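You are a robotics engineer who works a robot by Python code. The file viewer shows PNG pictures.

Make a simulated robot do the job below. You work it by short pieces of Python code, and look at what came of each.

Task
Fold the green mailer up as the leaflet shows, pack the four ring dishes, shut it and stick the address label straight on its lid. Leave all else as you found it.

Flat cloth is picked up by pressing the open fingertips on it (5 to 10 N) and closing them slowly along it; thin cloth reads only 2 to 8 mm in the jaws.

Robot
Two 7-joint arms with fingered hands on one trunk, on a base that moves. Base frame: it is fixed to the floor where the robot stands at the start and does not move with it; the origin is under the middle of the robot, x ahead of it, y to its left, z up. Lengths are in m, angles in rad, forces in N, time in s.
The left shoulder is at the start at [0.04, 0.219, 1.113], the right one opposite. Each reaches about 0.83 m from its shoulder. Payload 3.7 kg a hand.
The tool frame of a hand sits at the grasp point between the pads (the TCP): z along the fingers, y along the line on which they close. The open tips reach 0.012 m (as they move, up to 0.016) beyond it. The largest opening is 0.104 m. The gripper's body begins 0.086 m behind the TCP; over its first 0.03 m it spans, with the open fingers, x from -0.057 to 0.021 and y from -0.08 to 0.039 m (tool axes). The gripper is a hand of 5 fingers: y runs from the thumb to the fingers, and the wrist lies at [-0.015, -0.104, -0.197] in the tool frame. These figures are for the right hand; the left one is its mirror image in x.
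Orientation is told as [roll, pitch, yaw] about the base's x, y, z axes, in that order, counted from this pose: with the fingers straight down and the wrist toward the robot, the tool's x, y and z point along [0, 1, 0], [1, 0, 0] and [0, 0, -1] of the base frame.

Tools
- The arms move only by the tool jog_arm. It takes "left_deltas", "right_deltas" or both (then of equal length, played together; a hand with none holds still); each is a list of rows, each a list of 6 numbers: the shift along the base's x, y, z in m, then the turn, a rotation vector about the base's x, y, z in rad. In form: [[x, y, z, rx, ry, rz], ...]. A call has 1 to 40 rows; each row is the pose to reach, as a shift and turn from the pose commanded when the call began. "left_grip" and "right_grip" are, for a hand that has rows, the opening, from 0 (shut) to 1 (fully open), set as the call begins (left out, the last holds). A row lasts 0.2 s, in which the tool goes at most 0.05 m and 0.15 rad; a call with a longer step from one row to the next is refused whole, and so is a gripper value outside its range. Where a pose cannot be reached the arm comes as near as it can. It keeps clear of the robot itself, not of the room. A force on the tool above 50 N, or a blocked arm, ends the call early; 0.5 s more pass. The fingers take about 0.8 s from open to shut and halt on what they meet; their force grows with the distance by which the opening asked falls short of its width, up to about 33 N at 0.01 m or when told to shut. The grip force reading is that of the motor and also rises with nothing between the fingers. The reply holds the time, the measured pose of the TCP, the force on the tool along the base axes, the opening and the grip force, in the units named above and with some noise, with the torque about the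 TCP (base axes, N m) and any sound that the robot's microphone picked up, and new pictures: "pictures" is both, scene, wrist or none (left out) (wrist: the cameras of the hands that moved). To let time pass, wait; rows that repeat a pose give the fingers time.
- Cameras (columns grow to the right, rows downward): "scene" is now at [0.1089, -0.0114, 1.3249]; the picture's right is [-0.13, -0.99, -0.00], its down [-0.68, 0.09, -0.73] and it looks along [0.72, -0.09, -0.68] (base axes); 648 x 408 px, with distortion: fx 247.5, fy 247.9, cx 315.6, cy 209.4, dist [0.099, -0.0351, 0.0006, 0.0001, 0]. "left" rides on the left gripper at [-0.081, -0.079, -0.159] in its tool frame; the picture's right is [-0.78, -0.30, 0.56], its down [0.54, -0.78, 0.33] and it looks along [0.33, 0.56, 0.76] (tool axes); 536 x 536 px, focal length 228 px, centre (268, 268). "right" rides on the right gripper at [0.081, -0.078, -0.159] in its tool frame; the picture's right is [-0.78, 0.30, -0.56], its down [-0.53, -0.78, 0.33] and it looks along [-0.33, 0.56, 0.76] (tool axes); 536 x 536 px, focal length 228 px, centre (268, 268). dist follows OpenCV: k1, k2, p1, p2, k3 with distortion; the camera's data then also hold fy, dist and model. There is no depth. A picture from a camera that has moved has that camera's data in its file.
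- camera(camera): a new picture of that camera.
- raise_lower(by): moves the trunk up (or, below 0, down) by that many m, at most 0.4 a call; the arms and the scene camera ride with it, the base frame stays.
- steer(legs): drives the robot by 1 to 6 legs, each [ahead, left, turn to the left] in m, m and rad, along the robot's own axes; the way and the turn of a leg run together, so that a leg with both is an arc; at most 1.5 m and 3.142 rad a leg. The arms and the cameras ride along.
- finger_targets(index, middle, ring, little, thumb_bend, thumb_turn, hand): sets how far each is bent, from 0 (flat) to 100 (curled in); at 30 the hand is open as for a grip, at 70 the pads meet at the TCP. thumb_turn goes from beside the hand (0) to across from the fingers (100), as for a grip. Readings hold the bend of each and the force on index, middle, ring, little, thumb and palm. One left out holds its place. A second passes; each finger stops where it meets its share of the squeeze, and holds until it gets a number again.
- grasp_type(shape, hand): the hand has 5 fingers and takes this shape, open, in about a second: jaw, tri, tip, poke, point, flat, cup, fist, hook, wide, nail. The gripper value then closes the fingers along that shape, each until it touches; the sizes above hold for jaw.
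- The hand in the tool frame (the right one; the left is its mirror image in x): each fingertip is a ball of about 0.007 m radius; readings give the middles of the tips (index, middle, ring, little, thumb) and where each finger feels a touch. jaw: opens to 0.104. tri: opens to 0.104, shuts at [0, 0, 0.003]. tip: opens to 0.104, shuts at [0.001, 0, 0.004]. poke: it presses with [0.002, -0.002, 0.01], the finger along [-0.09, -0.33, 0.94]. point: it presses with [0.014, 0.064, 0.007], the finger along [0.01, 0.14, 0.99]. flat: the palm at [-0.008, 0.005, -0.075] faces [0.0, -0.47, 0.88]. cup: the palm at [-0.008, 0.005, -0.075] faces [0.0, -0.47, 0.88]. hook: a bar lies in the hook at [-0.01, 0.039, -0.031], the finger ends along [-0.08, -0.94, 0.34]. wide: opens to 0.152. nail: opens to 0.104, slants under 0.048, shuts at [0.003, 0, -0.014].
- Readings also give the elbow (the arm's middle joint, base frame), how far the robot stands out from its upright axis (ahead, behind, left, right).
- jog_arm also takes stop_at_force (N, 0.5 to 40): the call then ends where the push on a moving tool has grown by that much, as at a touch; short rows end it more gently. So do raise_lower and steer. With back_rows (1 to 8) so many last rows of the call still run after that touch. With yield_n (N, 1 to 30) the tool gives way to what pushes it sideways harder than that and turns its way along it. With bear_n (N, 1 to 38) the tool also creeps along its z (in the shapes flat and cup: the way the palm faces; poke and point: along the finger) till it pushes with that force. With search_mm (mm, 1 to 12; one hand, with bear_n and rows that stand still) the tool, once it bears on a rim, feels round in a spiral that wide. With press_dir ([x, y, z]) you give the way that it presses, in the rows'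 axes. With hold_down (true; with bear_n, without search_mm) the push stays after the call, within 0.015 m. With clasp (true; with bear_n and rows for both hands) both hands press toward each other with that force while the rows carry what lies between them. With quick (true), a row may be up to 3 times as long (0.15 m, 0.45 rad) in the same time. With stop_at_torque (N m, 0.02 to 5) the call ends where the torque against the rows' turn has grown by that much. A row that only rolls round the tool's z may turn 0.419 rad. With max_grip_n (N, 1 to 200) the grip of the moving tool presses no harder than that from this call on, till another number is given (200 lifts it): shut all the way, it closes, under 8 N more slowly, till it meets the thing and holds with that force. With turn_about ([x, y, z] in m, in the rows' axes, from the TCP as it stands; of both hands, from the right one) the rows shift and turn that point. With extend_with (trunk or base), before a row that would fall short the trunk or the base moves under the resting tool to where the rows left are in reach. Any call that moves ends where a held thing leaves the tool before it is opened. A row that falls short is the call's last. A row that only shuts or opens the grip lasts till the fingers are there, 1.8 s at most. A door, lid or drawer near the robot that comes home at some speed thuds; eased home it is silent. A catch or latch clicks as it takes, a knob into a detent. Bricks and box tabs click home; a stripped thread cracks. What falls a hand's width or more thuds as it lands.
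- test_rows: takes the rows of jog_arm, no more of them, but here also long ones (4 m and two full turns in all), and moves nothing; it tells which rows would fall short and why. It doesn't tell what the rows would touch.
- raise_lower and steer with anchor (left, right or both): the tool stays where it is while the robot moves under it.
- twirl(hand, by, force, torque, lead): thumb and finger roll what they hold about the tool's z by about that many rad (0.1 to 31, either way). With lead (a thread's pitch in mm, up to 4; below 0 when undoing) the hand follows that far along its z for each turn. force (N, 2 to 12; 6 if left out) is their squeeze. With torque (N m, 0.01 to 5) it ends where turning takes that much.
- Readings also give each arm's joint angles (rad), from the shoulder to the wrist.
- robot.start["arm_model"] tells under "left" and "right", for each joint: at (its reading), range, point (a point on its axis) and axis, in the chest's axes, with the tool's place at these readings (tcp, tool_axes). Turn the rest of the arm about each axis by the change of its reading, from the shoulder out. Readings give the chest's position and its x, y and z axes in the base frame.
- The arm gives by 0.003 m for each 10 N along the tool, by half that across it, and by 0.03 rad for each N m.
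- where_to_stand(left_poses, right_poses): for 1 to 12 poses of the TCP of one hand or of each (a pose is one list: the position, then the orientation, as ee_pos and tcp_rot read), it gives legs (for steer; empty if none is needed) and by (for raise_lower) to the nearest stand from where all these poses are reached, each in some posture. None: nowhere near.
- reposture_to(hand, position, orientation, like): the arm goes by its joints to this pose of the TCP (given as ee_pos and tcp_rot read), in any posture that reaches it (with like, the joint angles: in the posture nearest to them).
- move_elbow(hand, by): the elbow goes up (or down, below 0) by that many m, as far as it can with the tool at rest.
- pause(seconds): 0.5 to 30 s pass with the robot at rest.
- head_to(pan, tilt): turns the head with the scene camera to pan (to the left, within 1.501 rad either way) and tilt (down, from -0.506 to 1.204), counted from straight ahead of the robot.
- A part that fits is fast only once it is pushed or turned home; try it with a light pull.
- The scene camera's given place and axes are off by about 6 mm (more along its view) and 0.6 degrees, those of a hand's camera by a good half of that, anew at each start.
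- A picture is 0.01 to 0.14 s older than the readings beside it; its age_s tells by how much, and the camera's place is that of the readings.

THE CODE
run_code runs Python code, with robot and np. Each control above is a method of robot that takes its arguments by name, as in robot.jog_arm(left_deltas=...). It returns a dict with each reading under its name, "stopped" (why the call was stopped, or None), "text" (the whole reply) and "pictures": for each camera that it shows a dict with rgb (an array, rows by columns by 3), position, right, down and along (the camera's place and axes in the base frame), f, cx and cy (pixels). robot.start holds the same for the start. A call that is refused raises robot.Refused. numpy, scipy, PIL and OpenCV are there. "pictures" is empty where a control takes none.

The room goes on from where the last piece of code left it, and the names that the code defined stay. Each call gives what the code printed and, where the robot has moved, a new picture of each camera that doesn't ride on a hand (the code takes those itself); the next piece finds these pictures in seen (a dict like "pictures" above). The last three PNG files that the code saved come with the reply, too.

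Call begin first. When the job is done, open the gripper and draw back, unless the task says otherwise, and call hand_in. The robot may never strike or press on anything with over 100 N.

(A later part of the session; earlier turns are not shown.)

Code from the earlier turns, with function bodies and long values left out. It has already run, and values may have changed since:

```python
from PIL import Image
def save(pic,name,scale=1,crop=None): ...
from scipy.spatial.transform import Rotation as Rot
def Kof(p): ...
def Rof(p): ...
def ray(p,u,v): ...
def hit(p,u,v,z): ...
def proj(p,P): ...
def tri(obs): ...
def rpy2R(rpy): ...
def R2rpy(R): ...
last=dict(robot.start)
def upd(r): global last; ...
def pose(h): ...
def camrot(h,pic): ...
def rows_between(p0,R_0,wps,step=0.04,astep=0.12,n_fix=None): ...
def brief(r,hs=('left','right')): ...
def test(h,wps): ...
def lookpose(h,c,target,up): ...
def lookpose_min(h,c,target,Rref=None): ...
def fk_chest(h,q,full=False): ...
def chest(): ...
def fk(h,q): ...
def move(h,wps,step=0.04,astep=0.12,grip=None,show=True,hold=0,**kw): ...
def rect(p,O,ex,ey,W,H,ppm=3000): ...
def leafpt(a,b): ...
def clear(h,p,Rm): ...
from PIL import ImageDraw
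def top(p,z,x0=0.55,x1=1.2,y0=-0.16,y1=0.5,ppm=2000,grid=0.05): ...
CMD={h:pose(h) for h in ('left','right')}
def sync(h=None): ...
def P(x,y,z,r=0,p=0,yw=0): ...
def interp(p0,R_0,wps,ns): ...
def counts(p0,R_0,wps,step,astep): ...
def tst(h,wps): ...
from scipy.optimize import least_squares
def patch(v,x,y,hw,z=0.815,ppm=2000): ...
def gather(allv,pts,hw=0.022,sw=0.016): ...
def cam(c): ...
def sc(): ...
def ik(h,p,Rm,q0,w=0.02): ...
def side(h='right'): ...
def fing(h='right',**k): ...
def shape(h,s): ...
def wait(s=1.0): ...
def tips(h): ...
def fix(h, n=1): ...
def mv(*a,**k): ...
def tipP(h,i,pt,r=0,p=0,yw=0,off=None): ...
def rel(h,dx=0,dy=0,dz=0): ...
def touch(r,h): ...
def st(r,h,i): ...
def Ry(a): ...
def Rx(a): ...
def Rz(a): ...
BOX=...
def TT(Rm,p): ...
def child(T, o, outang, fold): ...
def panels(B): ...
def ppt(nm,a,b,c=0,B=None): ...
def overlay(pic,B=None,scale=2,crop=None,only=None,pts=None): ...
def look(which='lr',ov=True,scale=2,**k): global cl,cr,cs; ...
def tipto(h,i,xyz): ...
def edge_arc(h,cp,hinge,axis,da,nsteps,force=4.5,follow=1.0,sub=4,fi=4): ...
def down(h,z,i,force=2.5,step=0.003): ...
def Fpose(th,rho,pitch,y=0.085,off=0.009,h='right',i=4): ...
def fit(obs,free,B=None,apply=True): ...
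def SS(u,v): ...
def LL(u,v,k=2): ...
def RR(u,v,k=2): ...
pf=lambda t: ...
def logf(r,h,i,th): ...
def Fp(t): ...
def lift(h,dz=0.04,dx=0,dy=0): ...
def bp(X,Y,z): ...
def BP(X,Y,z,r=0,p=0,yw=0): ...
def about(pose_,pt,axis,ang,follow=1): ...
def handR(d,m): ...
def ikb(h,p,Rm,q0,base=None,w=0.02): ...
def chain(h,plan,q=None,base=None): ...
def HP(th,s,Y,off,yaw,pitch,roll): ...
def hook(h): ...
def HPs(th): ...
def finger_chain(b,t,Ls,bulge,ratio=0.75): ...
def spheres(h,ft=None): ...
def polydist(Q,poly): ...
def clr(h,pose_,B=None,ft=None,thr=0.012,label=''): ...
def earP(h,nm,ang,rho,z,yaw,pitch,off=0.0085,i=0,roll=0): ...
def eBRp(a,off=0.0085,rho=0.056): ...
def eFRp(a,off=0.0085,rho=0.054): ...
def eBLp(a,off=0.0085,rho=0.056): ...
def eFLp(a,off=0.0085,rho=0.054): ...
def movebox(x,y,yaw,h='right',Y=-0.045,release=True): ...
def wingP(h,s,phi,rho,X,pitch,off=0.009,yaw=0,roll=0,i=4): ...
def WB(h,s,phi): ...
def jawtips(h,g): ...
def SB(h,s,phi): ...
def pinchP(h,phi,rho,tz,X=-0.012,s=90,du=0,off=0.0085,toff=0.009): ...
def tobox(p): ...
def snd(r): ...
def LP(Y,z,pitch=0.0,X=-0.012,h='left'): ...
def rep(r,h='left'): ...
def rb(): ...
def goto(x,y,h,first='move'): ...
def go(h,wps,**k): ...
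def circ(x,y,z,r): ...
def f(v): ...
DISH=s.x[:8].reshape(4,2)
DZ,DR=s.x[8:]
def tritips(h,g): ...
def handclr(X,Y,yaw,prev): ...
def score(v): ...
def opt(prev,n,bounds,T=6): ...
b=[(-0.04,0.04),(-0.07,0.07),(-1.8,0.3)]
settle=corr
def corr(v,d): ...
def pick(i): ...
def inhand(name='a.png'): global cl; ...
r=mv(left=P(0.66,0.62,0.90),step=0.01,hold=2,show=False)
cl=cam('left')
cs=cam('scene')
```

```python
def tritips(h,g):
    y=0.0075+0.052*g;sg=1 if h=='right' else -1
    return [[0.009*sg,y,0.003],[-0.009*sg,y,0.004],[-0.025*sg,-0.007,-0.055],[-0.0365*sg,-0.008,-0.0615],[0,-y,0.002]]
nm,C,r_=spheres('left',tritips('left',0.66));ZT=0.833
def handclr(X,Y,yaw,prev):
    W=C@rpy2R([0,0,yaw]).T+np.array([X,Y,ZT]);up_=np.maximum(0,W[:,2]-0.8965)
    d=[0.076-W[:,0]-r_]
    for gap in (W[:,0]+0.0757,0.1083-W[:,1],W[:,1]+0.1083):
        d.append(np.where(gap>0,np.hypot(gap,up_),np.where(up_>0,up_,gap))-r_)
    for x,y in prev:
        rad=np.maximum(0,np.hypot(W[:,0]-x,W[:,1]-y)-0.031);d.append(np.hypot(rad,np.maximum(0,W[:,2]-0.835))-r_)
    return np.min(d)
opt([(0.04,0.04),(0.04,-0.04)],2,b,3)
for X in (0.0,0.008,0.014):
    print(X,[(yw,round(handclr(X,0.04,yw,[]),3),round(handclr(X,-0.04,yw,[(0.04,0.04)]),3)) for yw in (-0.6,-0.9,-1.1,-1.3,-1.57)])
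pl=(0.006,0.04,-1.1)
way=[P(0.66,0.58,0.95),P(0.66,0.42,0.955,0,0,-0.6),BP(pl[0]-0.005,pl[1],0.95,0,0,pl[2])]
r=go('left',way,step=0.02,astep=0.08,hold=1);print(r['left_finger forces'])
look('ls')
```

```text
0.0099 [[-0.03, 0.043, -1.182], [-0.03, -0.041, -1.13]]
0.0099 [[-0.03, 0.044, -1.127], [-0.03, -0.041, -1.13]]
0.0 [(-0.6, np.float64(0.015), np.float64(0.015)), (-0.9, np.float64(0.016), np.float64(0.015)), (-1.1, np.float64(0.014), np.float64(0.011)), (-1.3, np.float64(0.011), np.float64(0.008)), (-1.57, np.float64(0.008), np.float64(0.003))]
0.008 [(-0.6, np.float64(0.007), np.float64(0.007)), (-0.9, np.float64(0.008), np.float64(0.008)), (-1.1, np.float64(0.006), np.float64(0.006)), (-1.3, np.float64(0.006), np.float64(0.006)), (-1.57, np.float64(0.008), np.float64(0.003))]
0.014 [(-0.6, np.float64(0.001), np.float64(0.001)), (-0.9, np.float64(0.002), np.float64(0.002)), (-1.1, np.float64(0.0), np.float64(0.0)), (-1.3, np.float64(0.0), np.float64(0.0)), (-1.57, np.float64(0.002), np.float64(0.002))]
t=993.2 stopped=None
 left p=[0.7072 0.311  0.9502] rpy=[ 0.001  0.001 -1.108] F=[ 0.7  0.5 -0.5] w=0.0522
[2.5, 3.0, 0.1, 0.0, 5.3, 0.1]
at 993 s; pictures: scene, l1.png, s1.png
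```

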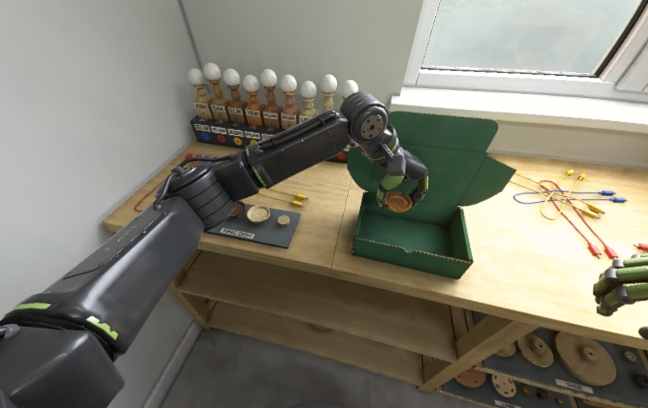

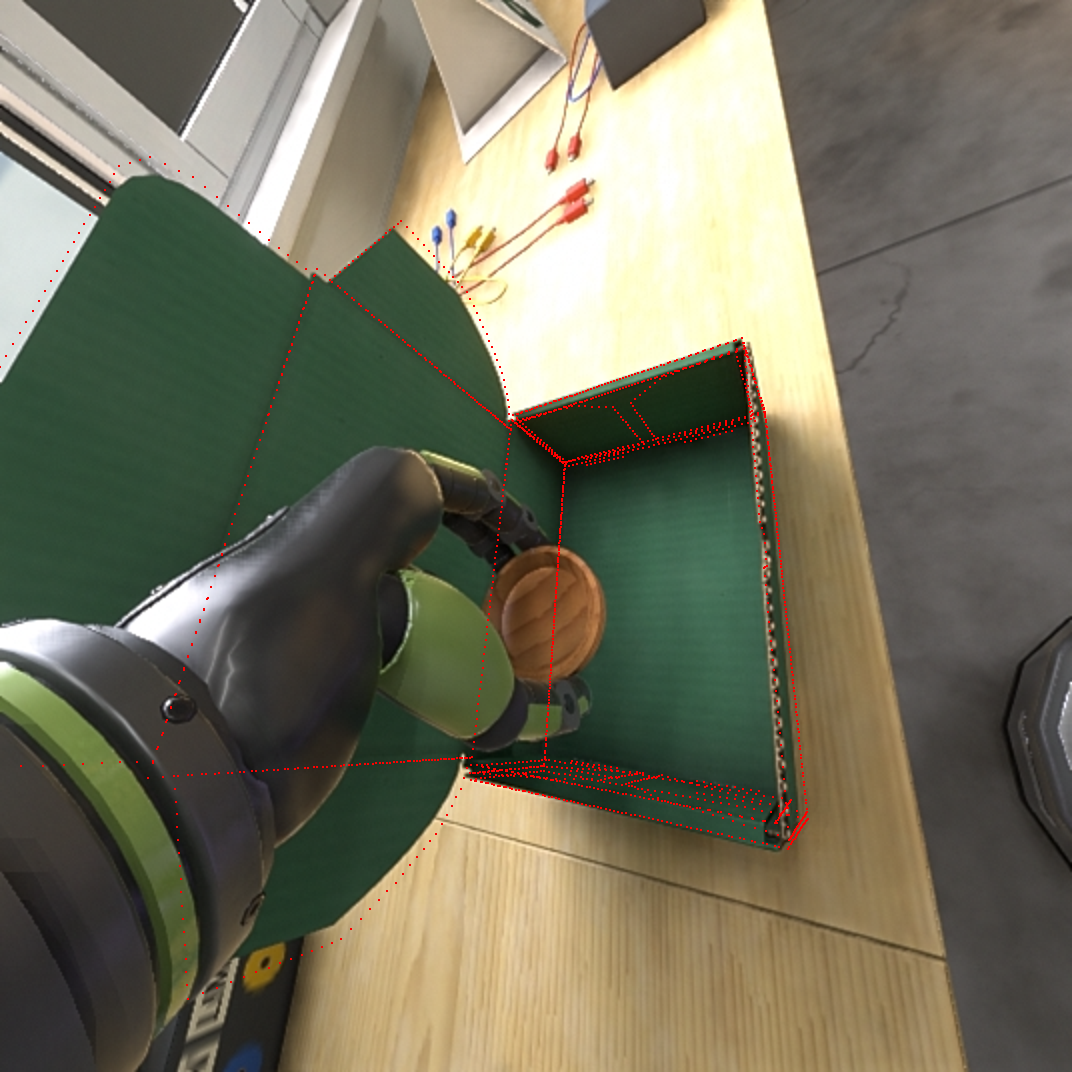

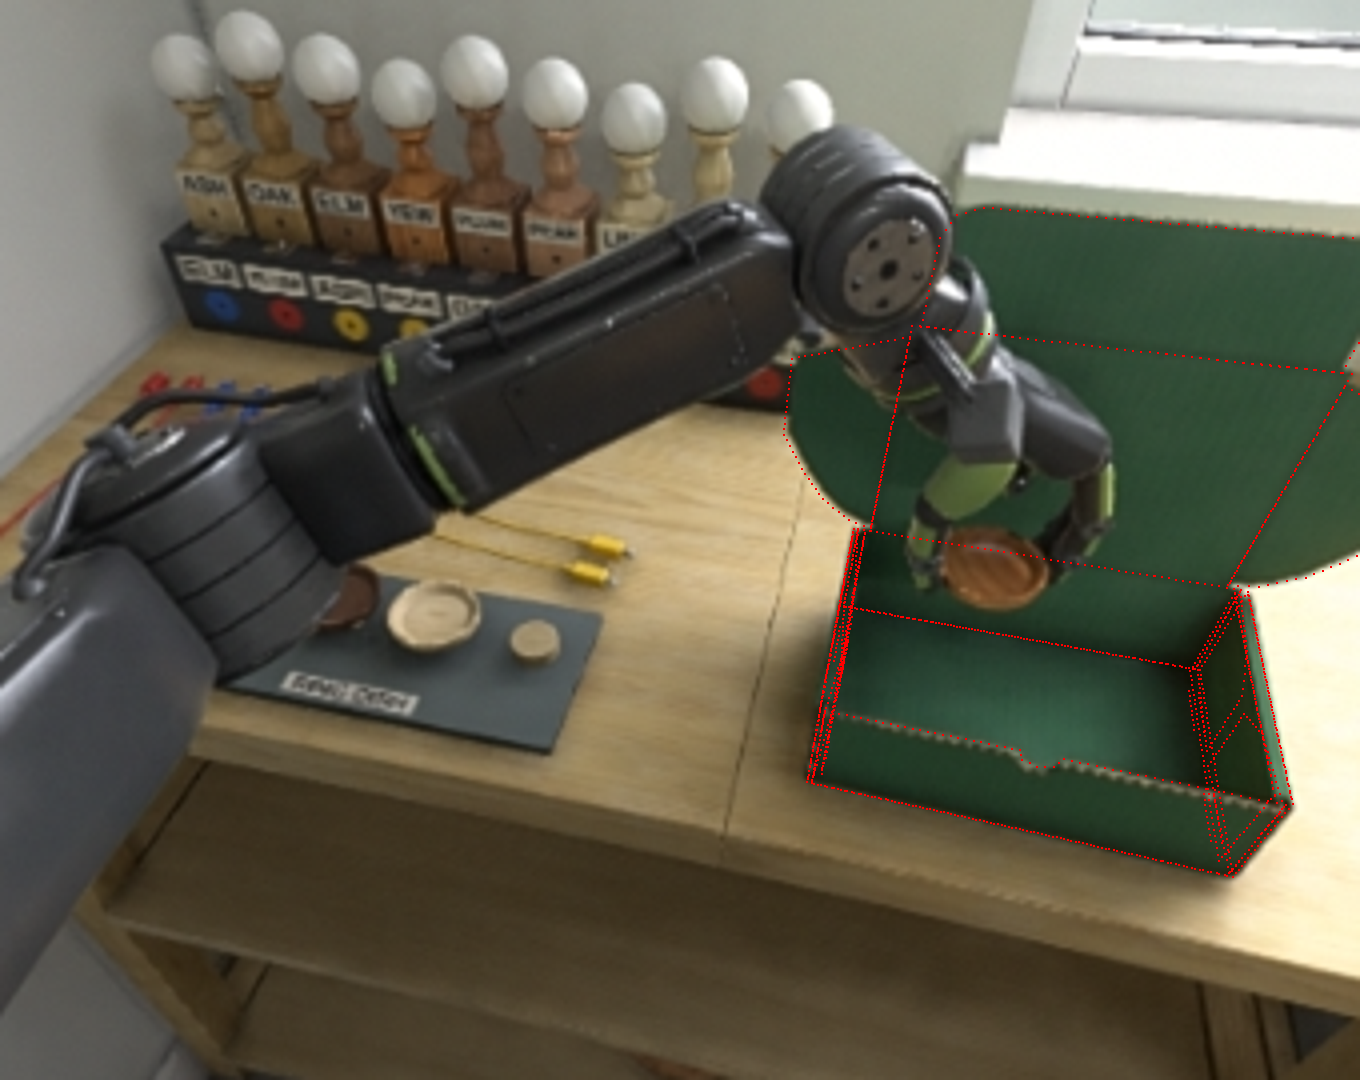

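```python
def place(X,Y,yaw):
    r=mv(left=BP(X,Y,0.85,0,0,yaw),step=0.01,hold=1,show=False,stop_at_force=4)
    if r['stopped']: print(r['stopped'],pose('left')[0]);return False
    print('err',settle('left'))
    r=mv(left=BP(X,Y,0.829,0,0,yaw),step=0.002,show=False,stop_at_force=2);print(r['stopped'],np.round(tobox(pose('left')[0]),4),r['left_touch'],r['left_contact_force'])
    z=max(pose('left')[0][2],0.8345)
    r=mv(left=BP(X,Y,z,0,0,yaw),lg=0.66,hold=5,show=False);print(r['left_gripper_width'],r['left_finger forces'])
    r=mv(left=BP(X,Y,0.86,0,0,yaw),step=0.005,show=False);return True
place(0.002,0.04,-1.0)
look('l',ov=False)
```

```text
err [ 0.0015  0.0013 -0.0015]
stopped in row 10 (left hand): the force on the tool changed by as much as was asked; the commanded pose now lies on the row's line, as far along as the tool got [0.0008 0.0396 0.835 ] [[-0.0082, 0.0291, 0.005], [0.0083, 0.0273, 0.0028], None, None, [-0.0011, -0.0304, 0.0033]] [-0.1, 0.3, 1.0]
0.0688 [0.1, 0.9, 0.0, 0.0, 0.0, 0.0]
at 1004 s; pictures: scene, l1.png
```

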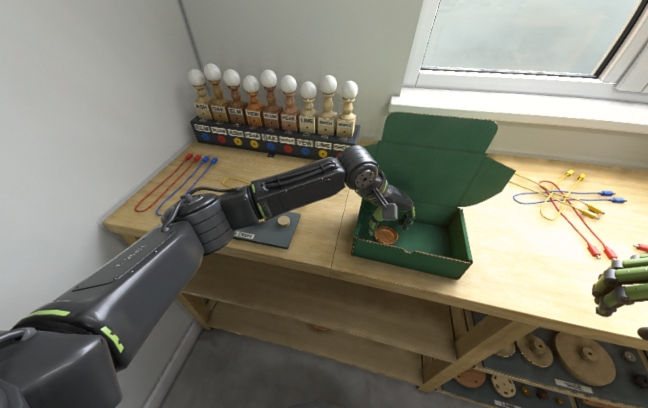

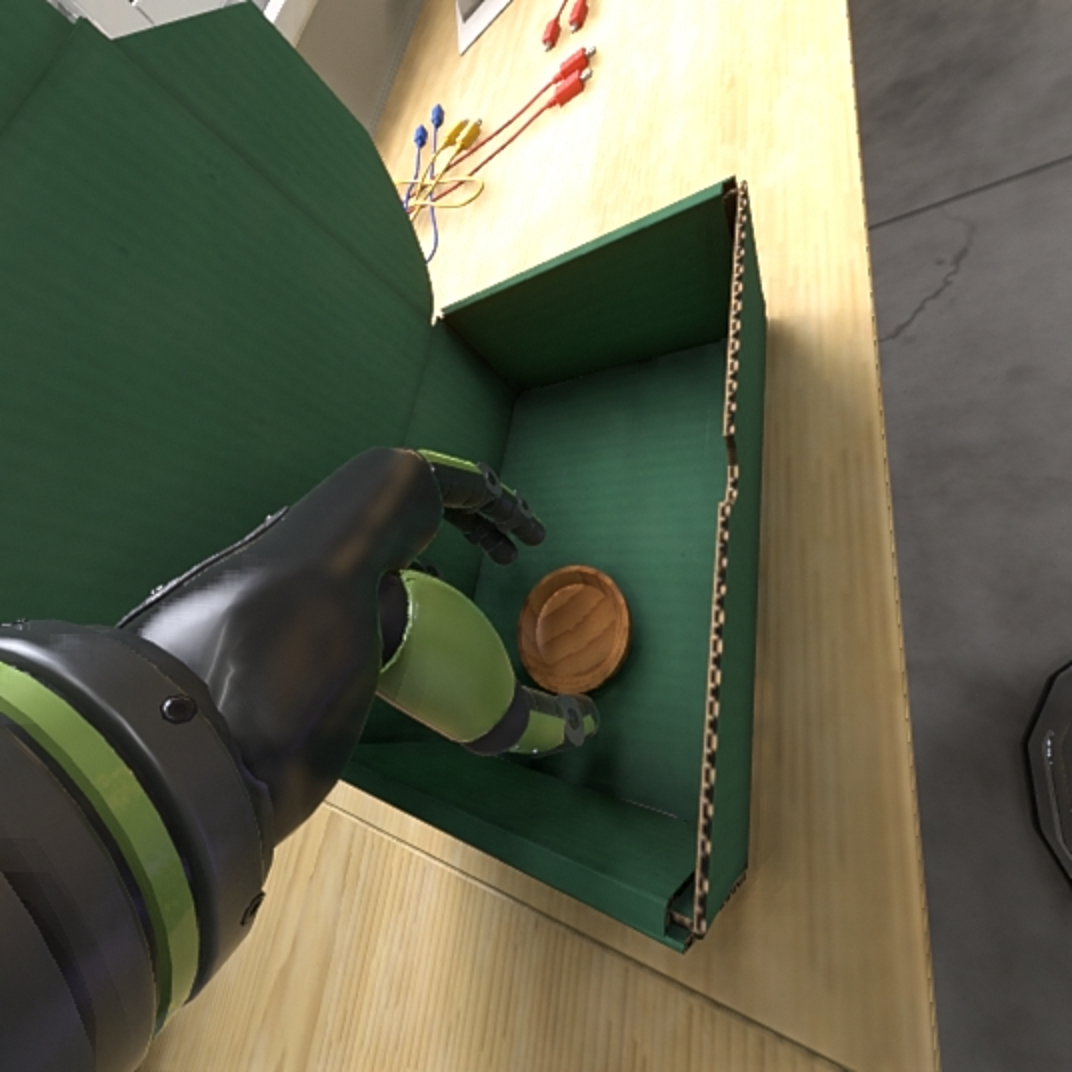

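```python
def dishfit(p,b,z=0.834,scale=2):
    def f(v):
        q=proj(p,circ(v[0],v[1],z,v[2]));return [q[:,0].min()-b[0]/scale+0.5,q[:,0].max()-b[1]/scale+0.5,q[:,1].min()-b[2]/scale+0.5,q[:,1].max()-b[3]/scale+0.5]
    s=least_squares(f,[BOX['x'],BOX['y'],0.03],x_scale=0.001);o=tobox([s.x[0],s.x[1],z]);print(np.round(o,4),round(s.x[2],4),np.round(s.fun,1));return o[:2]
q=dishfit(cl,(516,632,565,694))
def nudge(q,tgt):
    a=(q[0]-0.035-0.009,q[1]-0.0067);b_=(tgt[0]-0.035,tgt[1]-0.0067)
    r=mv(left=BP(a[0],a[1],0.865,0,0,-1.57),lg=0.25,step=0.01,astep=0.08,hold=3,show=False,stop_at_force=5)
    if r['stopped']: print(r['stopped']);return
    print('err',settle('left'))
    r=mv(left=BP(a[0],a[1],0.837,0,0,-1.57),step=0.004,hold=1,show=False,stop_at_force=2);print(r['stopped'],r['left_finger forces'])
    r=mv(left=BP(b_[0],b_[1],0.837,0,0,-1.57),step=0.003,hold=1,show=False,stop_at_force=2.5);print(r['stopped'],r['left_finger forces'])
    r=mv(left=[BP(b_[0]-0.008,b_[1],0.838,0,0,-1.57),BP(b_[0]-0.015,b_[1]-0.0,0.87,0,0,-1.57)],step=0.008,hold=1,show=False)
nudge(q,(0.040,0.042))
look('ls',ov=False)
```

```text
[0.0039 0.0415 0.834 ] 0.0305 [ 0.6 -0.5 -0.5  0.5]
err [-0.0017 -0.0001  0.0013]
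None [0.1, 0.0, 0.1, 0.0, 0.0, 0.0]
None [0.0, 0.0, 0.0, 0.1, 0.0, 0.0]
at 1015 s; pictures: scene, l1.png, s1.png
```

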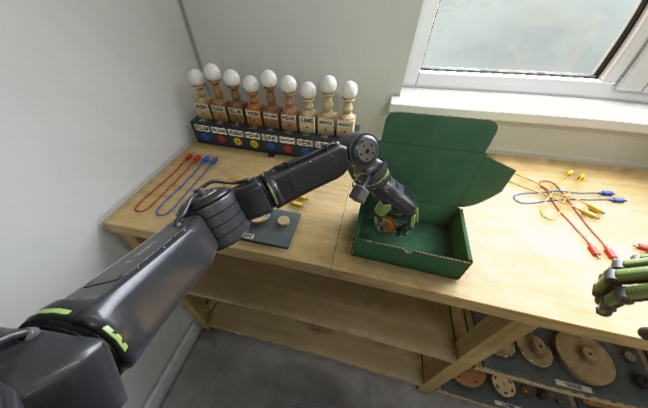

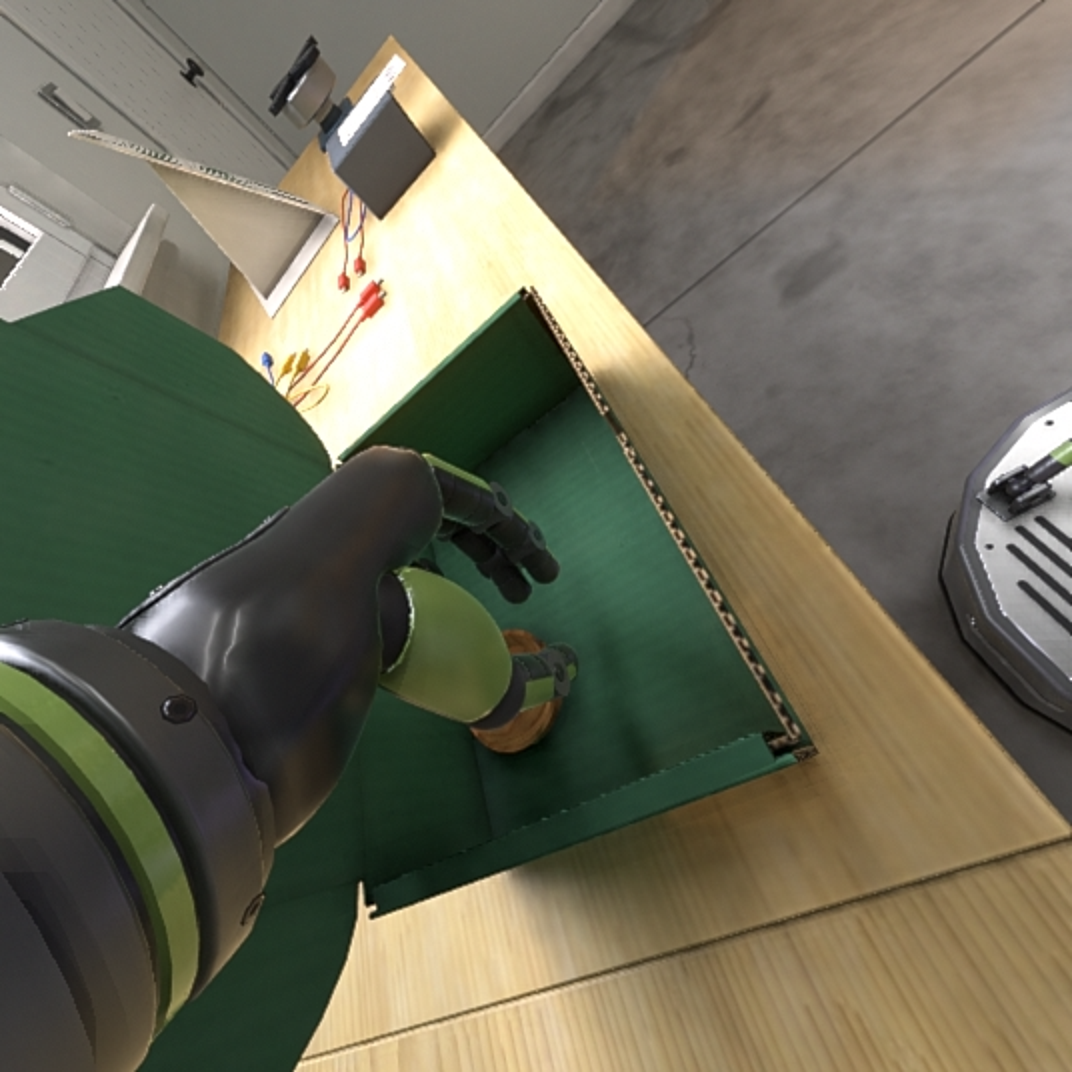

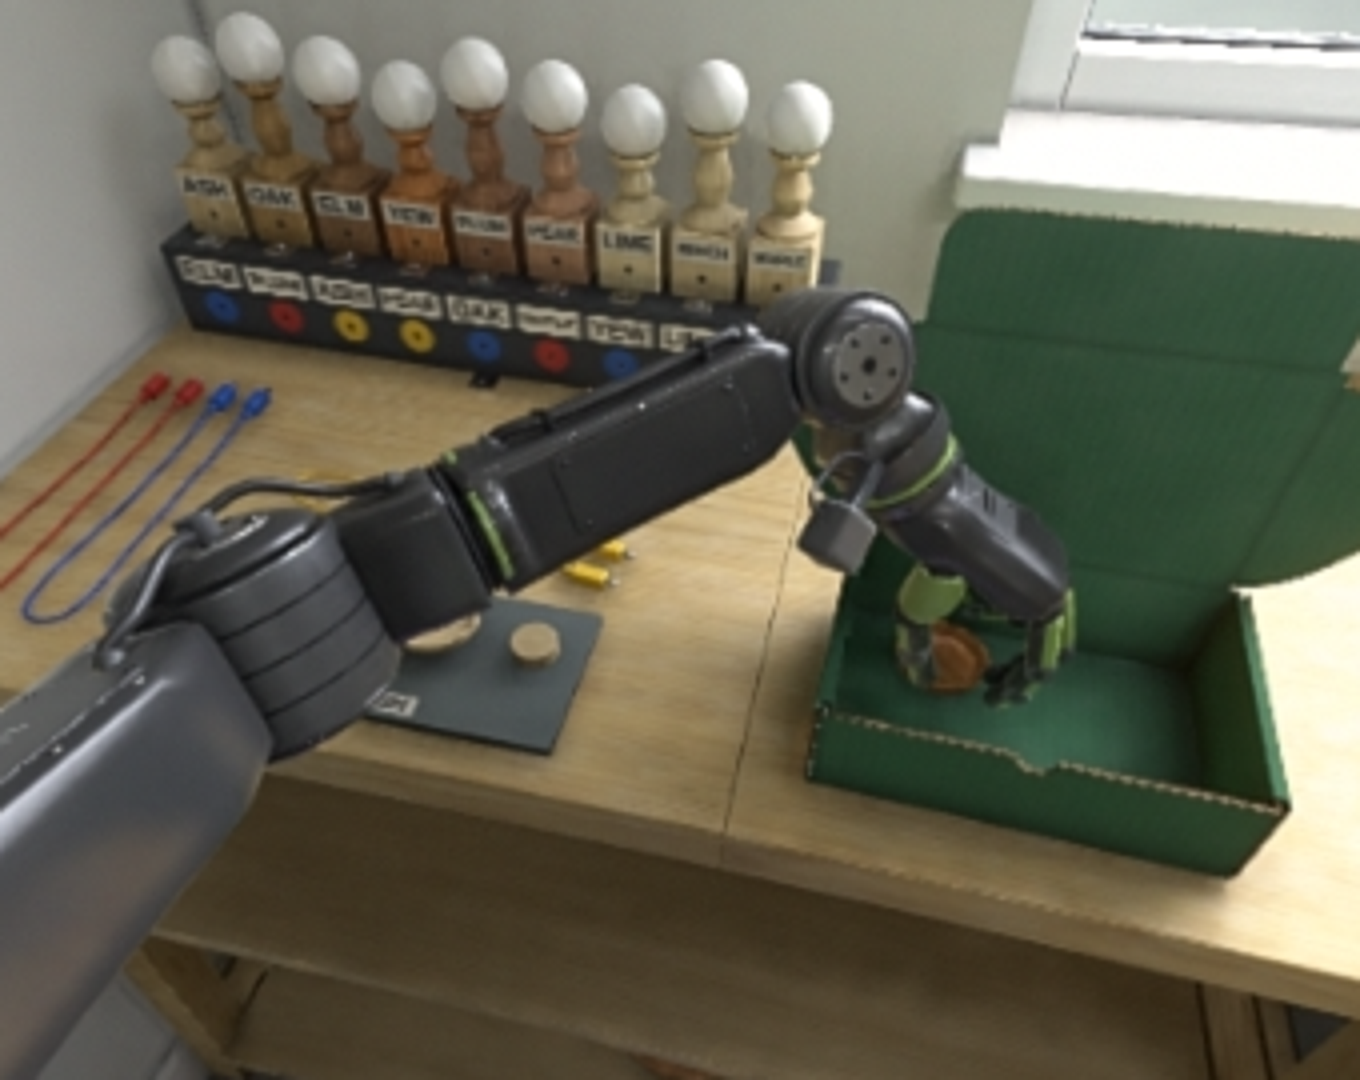

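```python
def tofetch(i):
    r=mv(left=rel('left',-0.01,0,0.95-CMD['left'][0][2]),step=0.015,show=False)
    go('left',[P(0.66,0.42,0.955,0,0,-0.6),P(0.675,DISH[i][1]-0.03,0.93),P(DISH[i][0],DISH[i][1],0.89)],lg=0.78,step=0.025,astep=0.1,hold=1,show=False);print(settle('left'))
def pick(i,z=0.8505):
    g=P(DISH[i][0],DISH[i][1],z)
    r=mv(left=g,step=0.006,hold=1,show=False,stop_at_force=4)
    if r['stopped']: print(r['stopped']);return False
    print('err',settle('left',g))
    r=mv(left=g,lg=0.45,max_grip_n=5,hold=7,show=False);print(r['left_gripper_width'],r['left_finger forces'],r['left_touch'])
    r=mv(left=P(DISH[i][0],DISH[i][1],0.88),step=0.006,hold=3,show=False);print(r['left_gripper_width'],r['left_finger forces'],r['left_mean force'],r['stopped'])
    return r['left_gripper_width']>0.05
tofetch(1);pick(1);inhand()
```

```text
[-0.0009  0.0001  0.0006]
err [-0.0002  0.0004 -0.0009]
0.0528 [3.0, 1.7, 0.0, 0.0, 4.5, 0.1] [[-0.0088, 0.028, 0.004], [0.0078, 0.0273, 0.0027], None, None, [0.0004, -0.0302, 0.0027]]
0.0528 [2.9, 1.7, 0.0, 0.0, 4.5, 0.0] [-0.04, 0.32, 0.3] None
at 1030 s; pictures: scene, a.png
```

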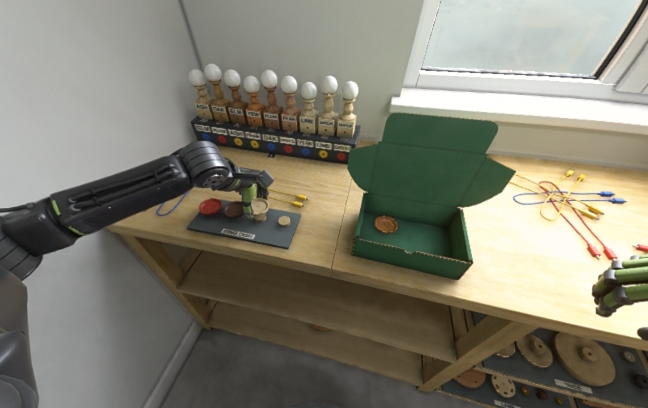

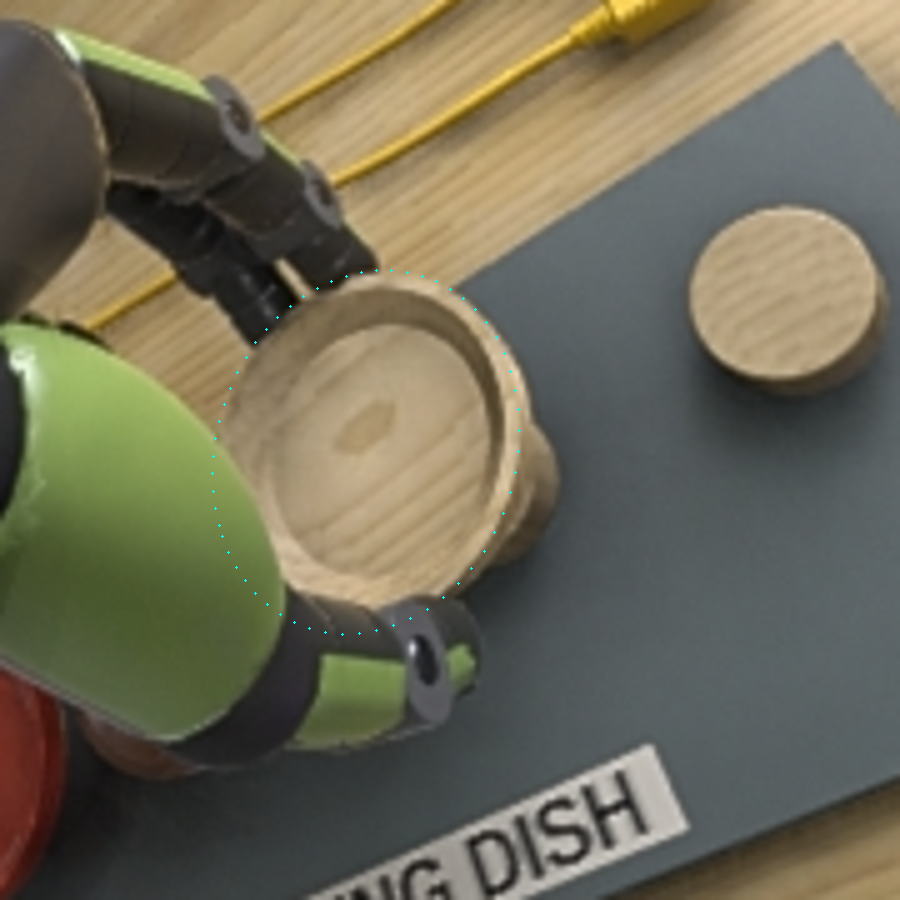

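```python
def carry(X,Y,yaw):
    p=CMD['left'][0]
    way=[P(p[0]-0.01,p[1]-0.02,0.93),P(0.66,0.42,0.955,0,0,-0.6),BP(min(X,-0.003),Y,0.95,0,0,yaw)]
    r=go('left',way,step=0.02,astep=0.08,hold=1,show=False);print(r['left_finger forces'],r['left_gripper_width'],r['stopped']);snd(r)
    return r['left_gripper_width']>0.05 and not r['stopped']
if carry(0.002,-0.04,-0.85): place(0.002,-0.04,-0.85)
look('l',ov=False)
```

```text
[2.9, 1.7, 0.1, 0.1, 4.5, 0.1] 0.0525 None
err [ 0.0016 -0.0007  0.0012]
stopped in row 9 (left hand): the force on the tool changed by as much as was asked; the commanded pose now lies on the row's line, as far along as the tool got [ 0.0031 -0.0402  0.8345] [[-0.0079, 0.028, 0.004], [0.0081, 0.0272, 0.0053], None, None, [0.0005, -0.0313, 0.0026]] [0.0, -0.3, 0.1]
0.0712 [0.0, 0.8, 0.0, 0.1, 0.0, 0.0]
at 1047 s; pictures: scene, l1.png
```

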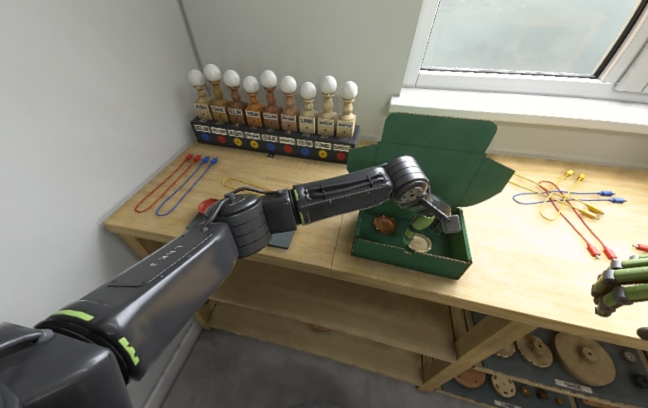

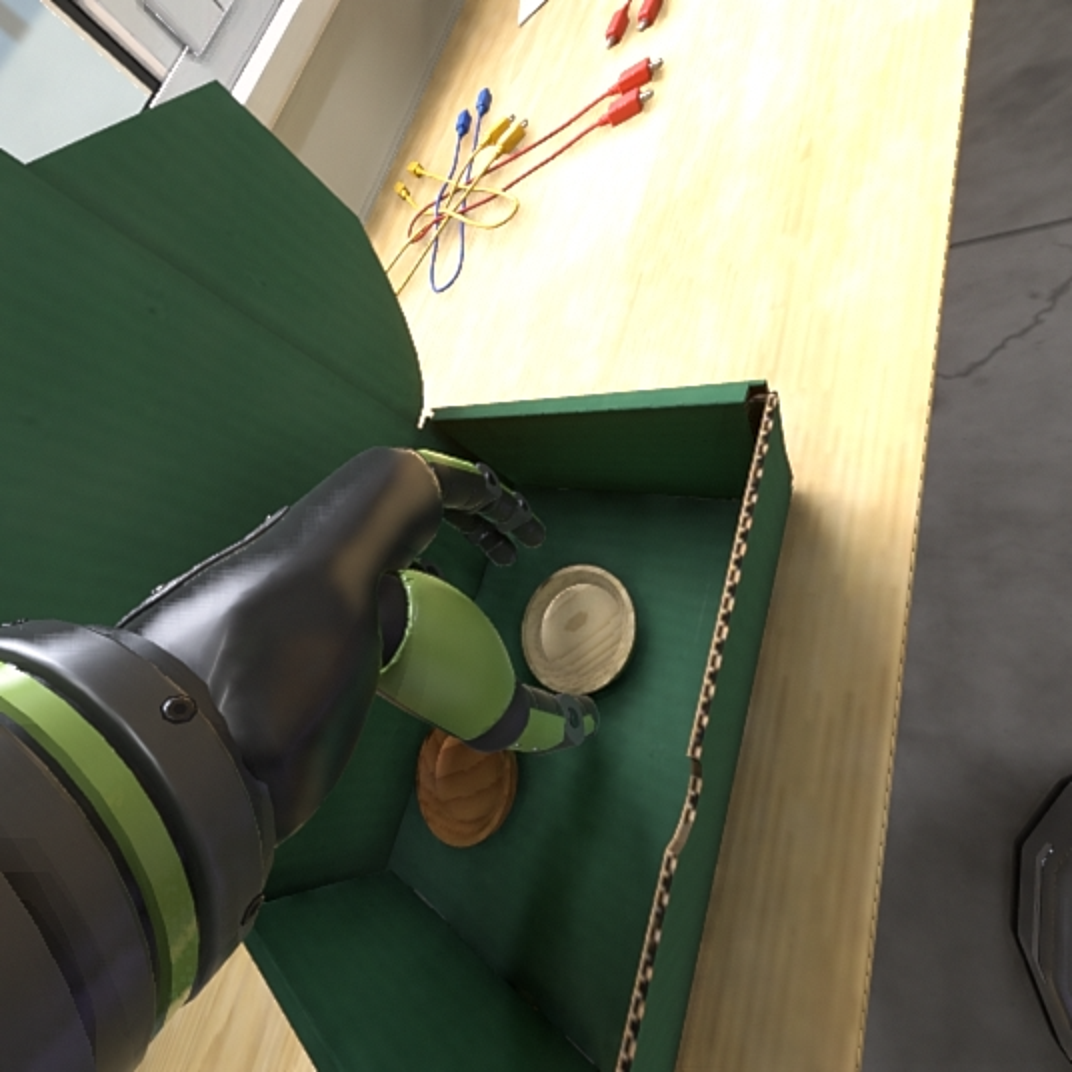

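```python
q=dishfit(cl,(522,636,564,695));q0=dishfit(cl,(416,518,714,847))
nudge(q,(0.041,-0.036))
tofetch(2)
cs=cam('scene');save(cs,'b.png',scale=8,crop=(340,190,490,290))
pick(2);inhand()
```

```text
[-0.0001 -0.0373  0.834 ] 0.0301 [-0.1  0.1  0.1 -0.1]
[0.0367 0.0448 0.834 ] 0.0293 [ 2.3 -2.  -1.5  1.4]
err [-0.      0.0006  0.0004]
None [0.0, 0.1, 0.0, 0.0, 0.0, 0.0]
None [0.0, 0.1, 0.0, 0.1, 0.0, 0.1]
[-0.0016 -0.0022  0.0007]
err [-0.0017  0.0024  0.0011]
0.0519 [2.5, 2.4, 0.0, 0.0, 4.7, 0.0] [[-0.0081, 0.0271, 0.0033], [0.0084, 0.0258, 0.0036], None, None, [-0.0012, -0.0302, 0.0024]]
0.0519 [2.4, 2.3, 0.1, 0.1, 4.7, 0.0] [0.13, 0.13, 0.26] None
at 1074 s; pictures: scene, b.png, a.png
```

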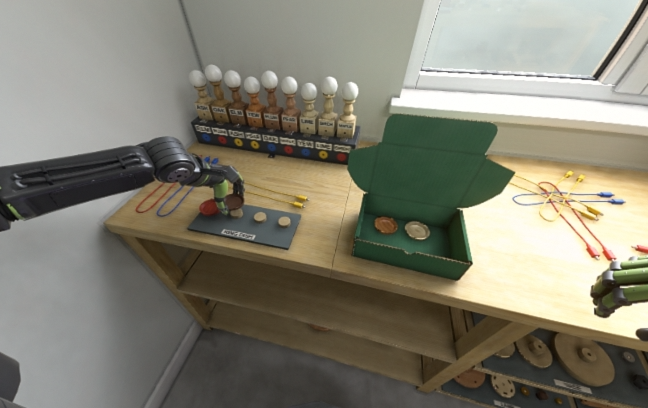

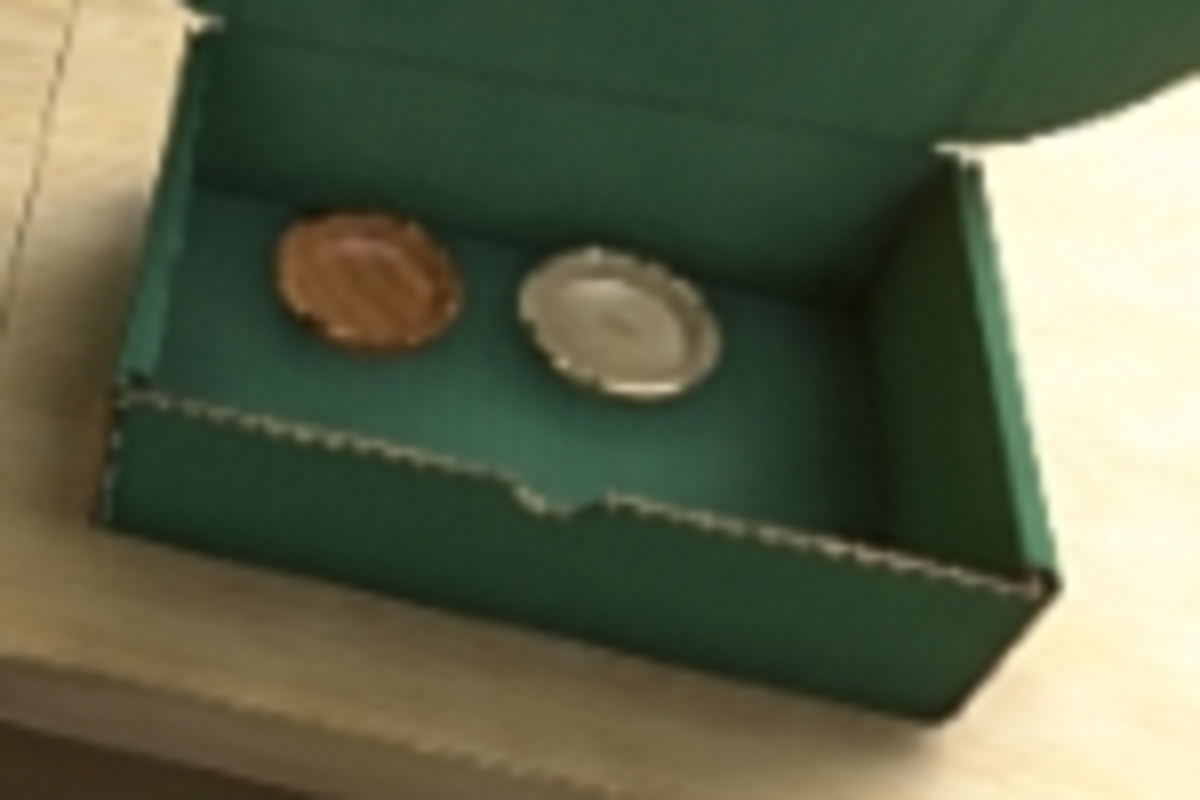

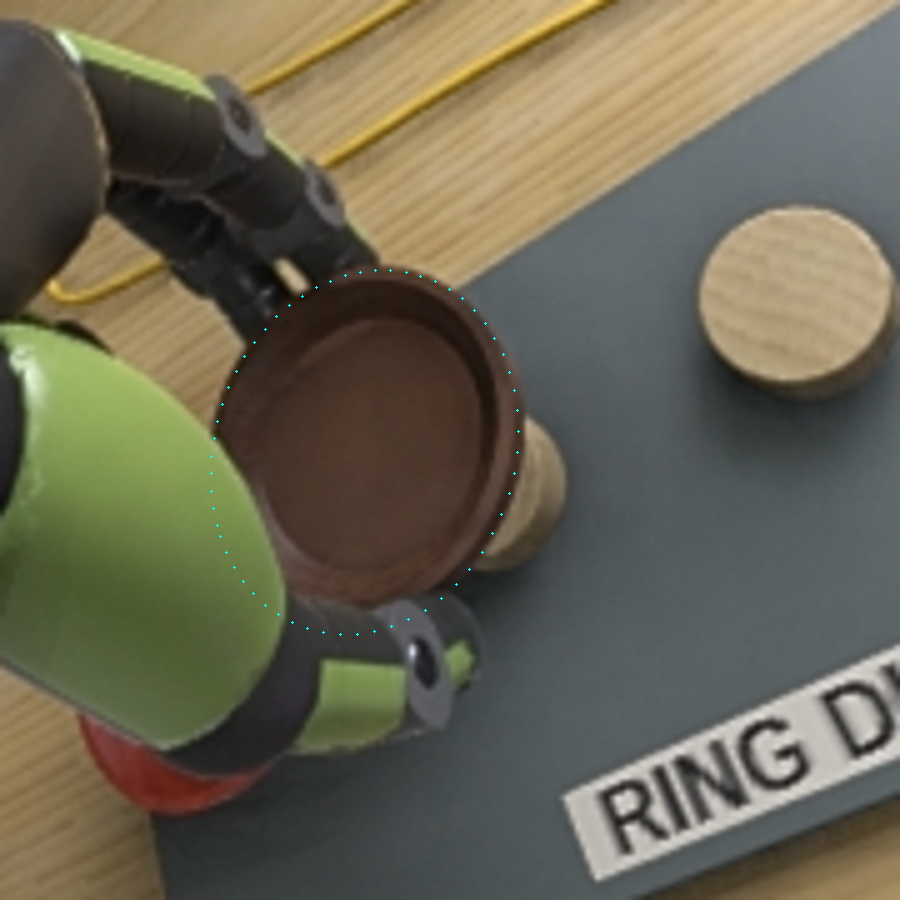

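```python
o=np.array([340,340,190,190])*8
qc=dishfit(cs,np.array([518,722,245,402])+o,scale=8);qo=dishfit(cs,np.array([275,465,210,355])+o,scale=8)
print(handclr(-0.03,0.043,-1.18,[qc,qo]))
if carry(-0.03,0.043,-1.18): place(-0.03,0.043,-1.18)
look('l',ov=False)
```

```text
[ 0.0394 -0.0333  0.834 ] 0.0317 [-0.2  0.2  0.3 -0.3]
[0.0367 0.0452 0.834 ] 0.0311 [-0.1  0.1  0.2 -0.2]
0.0100103740966565
[0.2, 0.0, 0.0, 0.1, 0.1, 0.1] 0.0468 stopped in row 5 (left hand): the held thing left the tool; the commanded pose is now the measured one
at 1076 s; pictures: scene, l1.png
```

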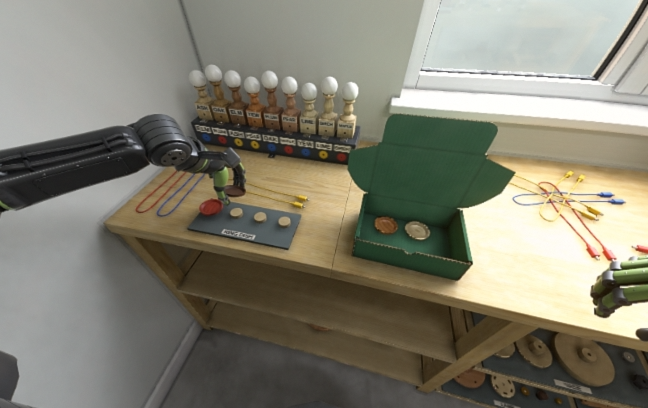

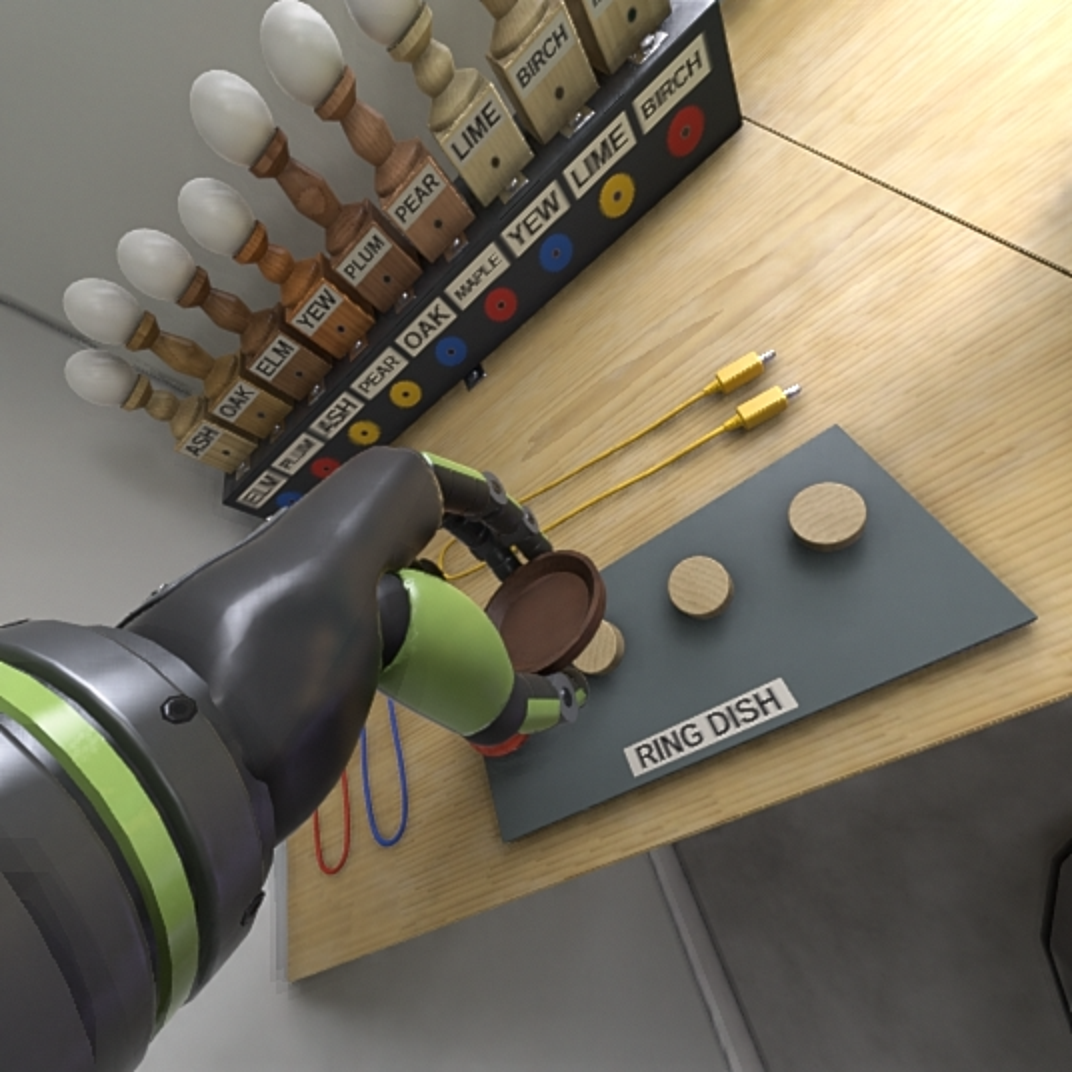

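```python
inhand('a.png');cs=cam('scene');save(cs,'b.png',scale=12,crop=(195,145,285,230))
print(pose('left')[0],np.round(last['left_fingertips'],4),last['left_touch'],last['left_finger forces'])
```

```text
[0.6754 0.7059 0.9248] [[-0.0085  0.0308  0.0046]
 [ 0.0092  0.0301  0.0036]
 [ 0.0248 -0.007  -0.0557]
 [ 0.0357 -0.008  -0.0625]
 [ 0.0005 -0.0318  0.0029]] [[-0.0082, 0.0269, 0.0029], [0.0083, 0.0261, 0.0025], None, None, [-0.0016, -0.03, 0.0027]] [0.2, 0.0, 0.0, 0.1, 0.1, 0.1]
at 1076 s; pictures: a.png, b.png
```

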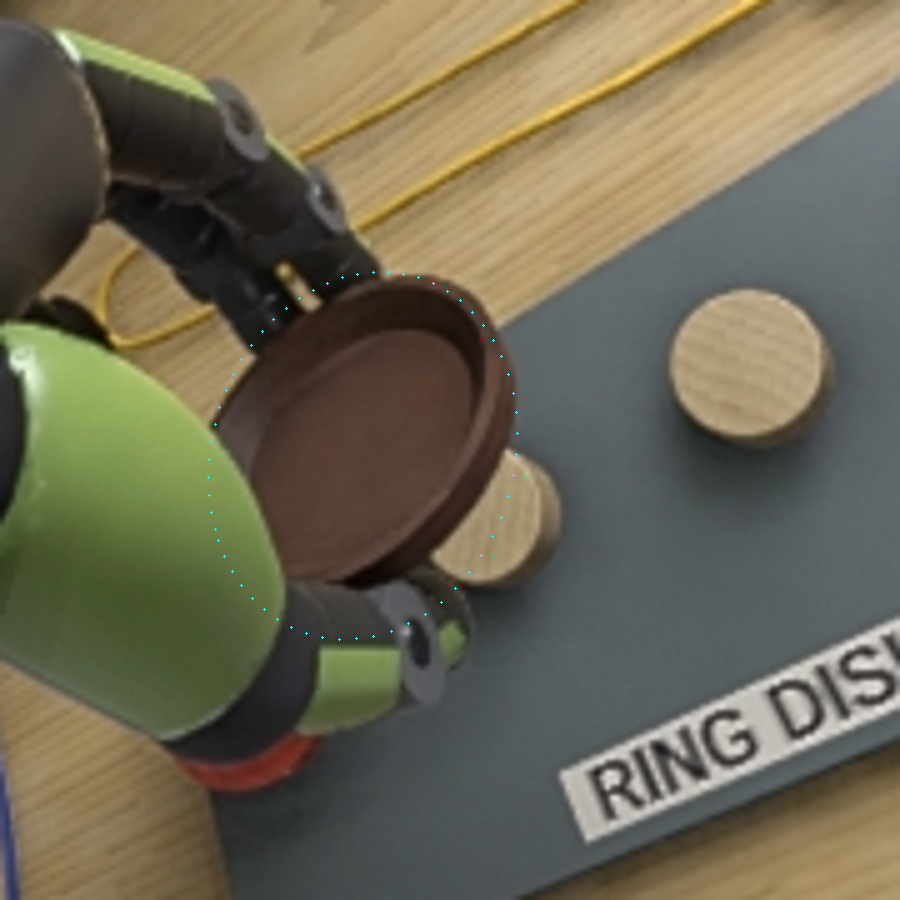

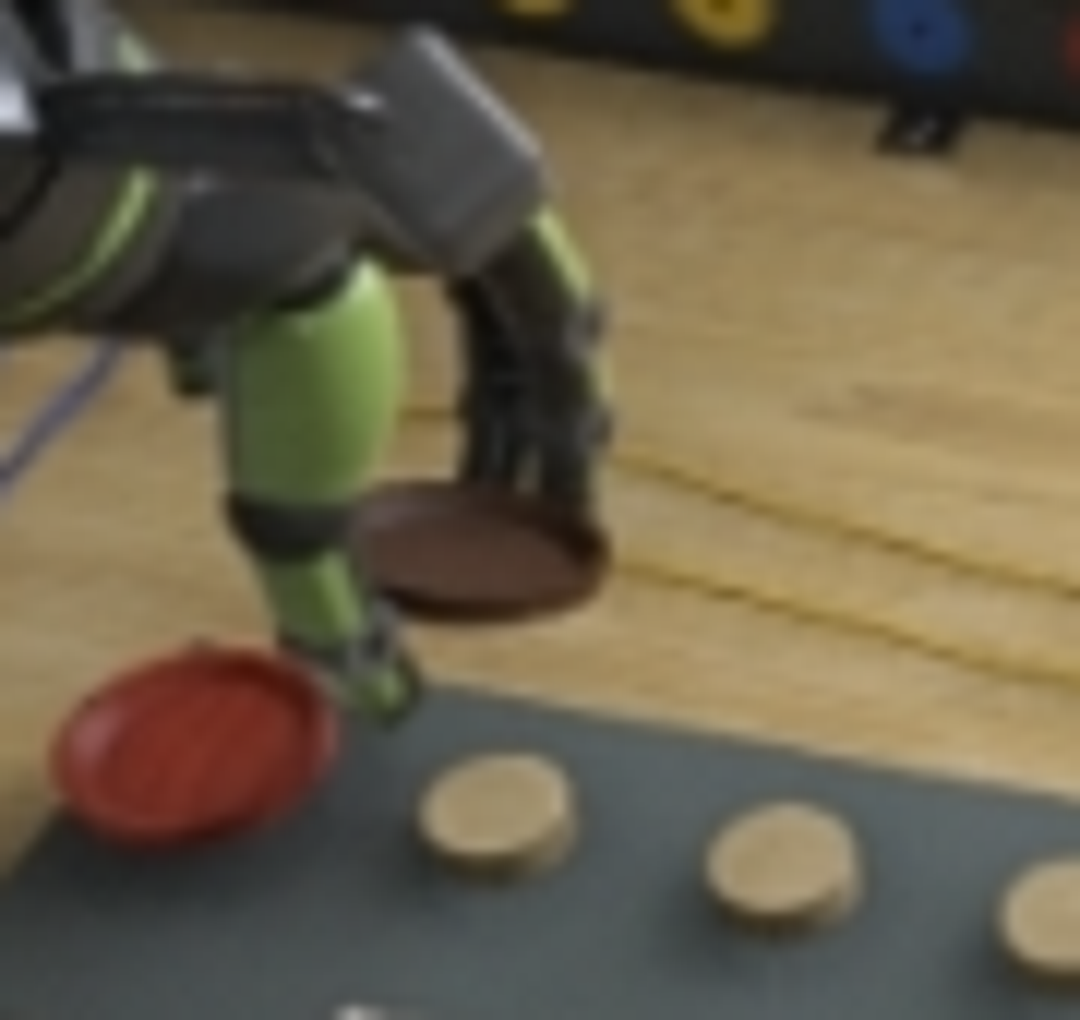

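```python
sync('left')
r=mv(left=P(DISH[2][0]-0.002,DISH[2][1],0.862),step=0.003,hold=1,show=False);print(r['stopped'],r['left_finger forces'],r['left_gripper_width'],pose('left')[0]);snd(r)
inhand('a.png')
```

```text
None [0.1, 0.1, 0.0, 0.0, 0.0, 0.0] 0.0476 [0.6821 0.7243 0.8621]
at 1081 s; pictures: scene, a.png
```

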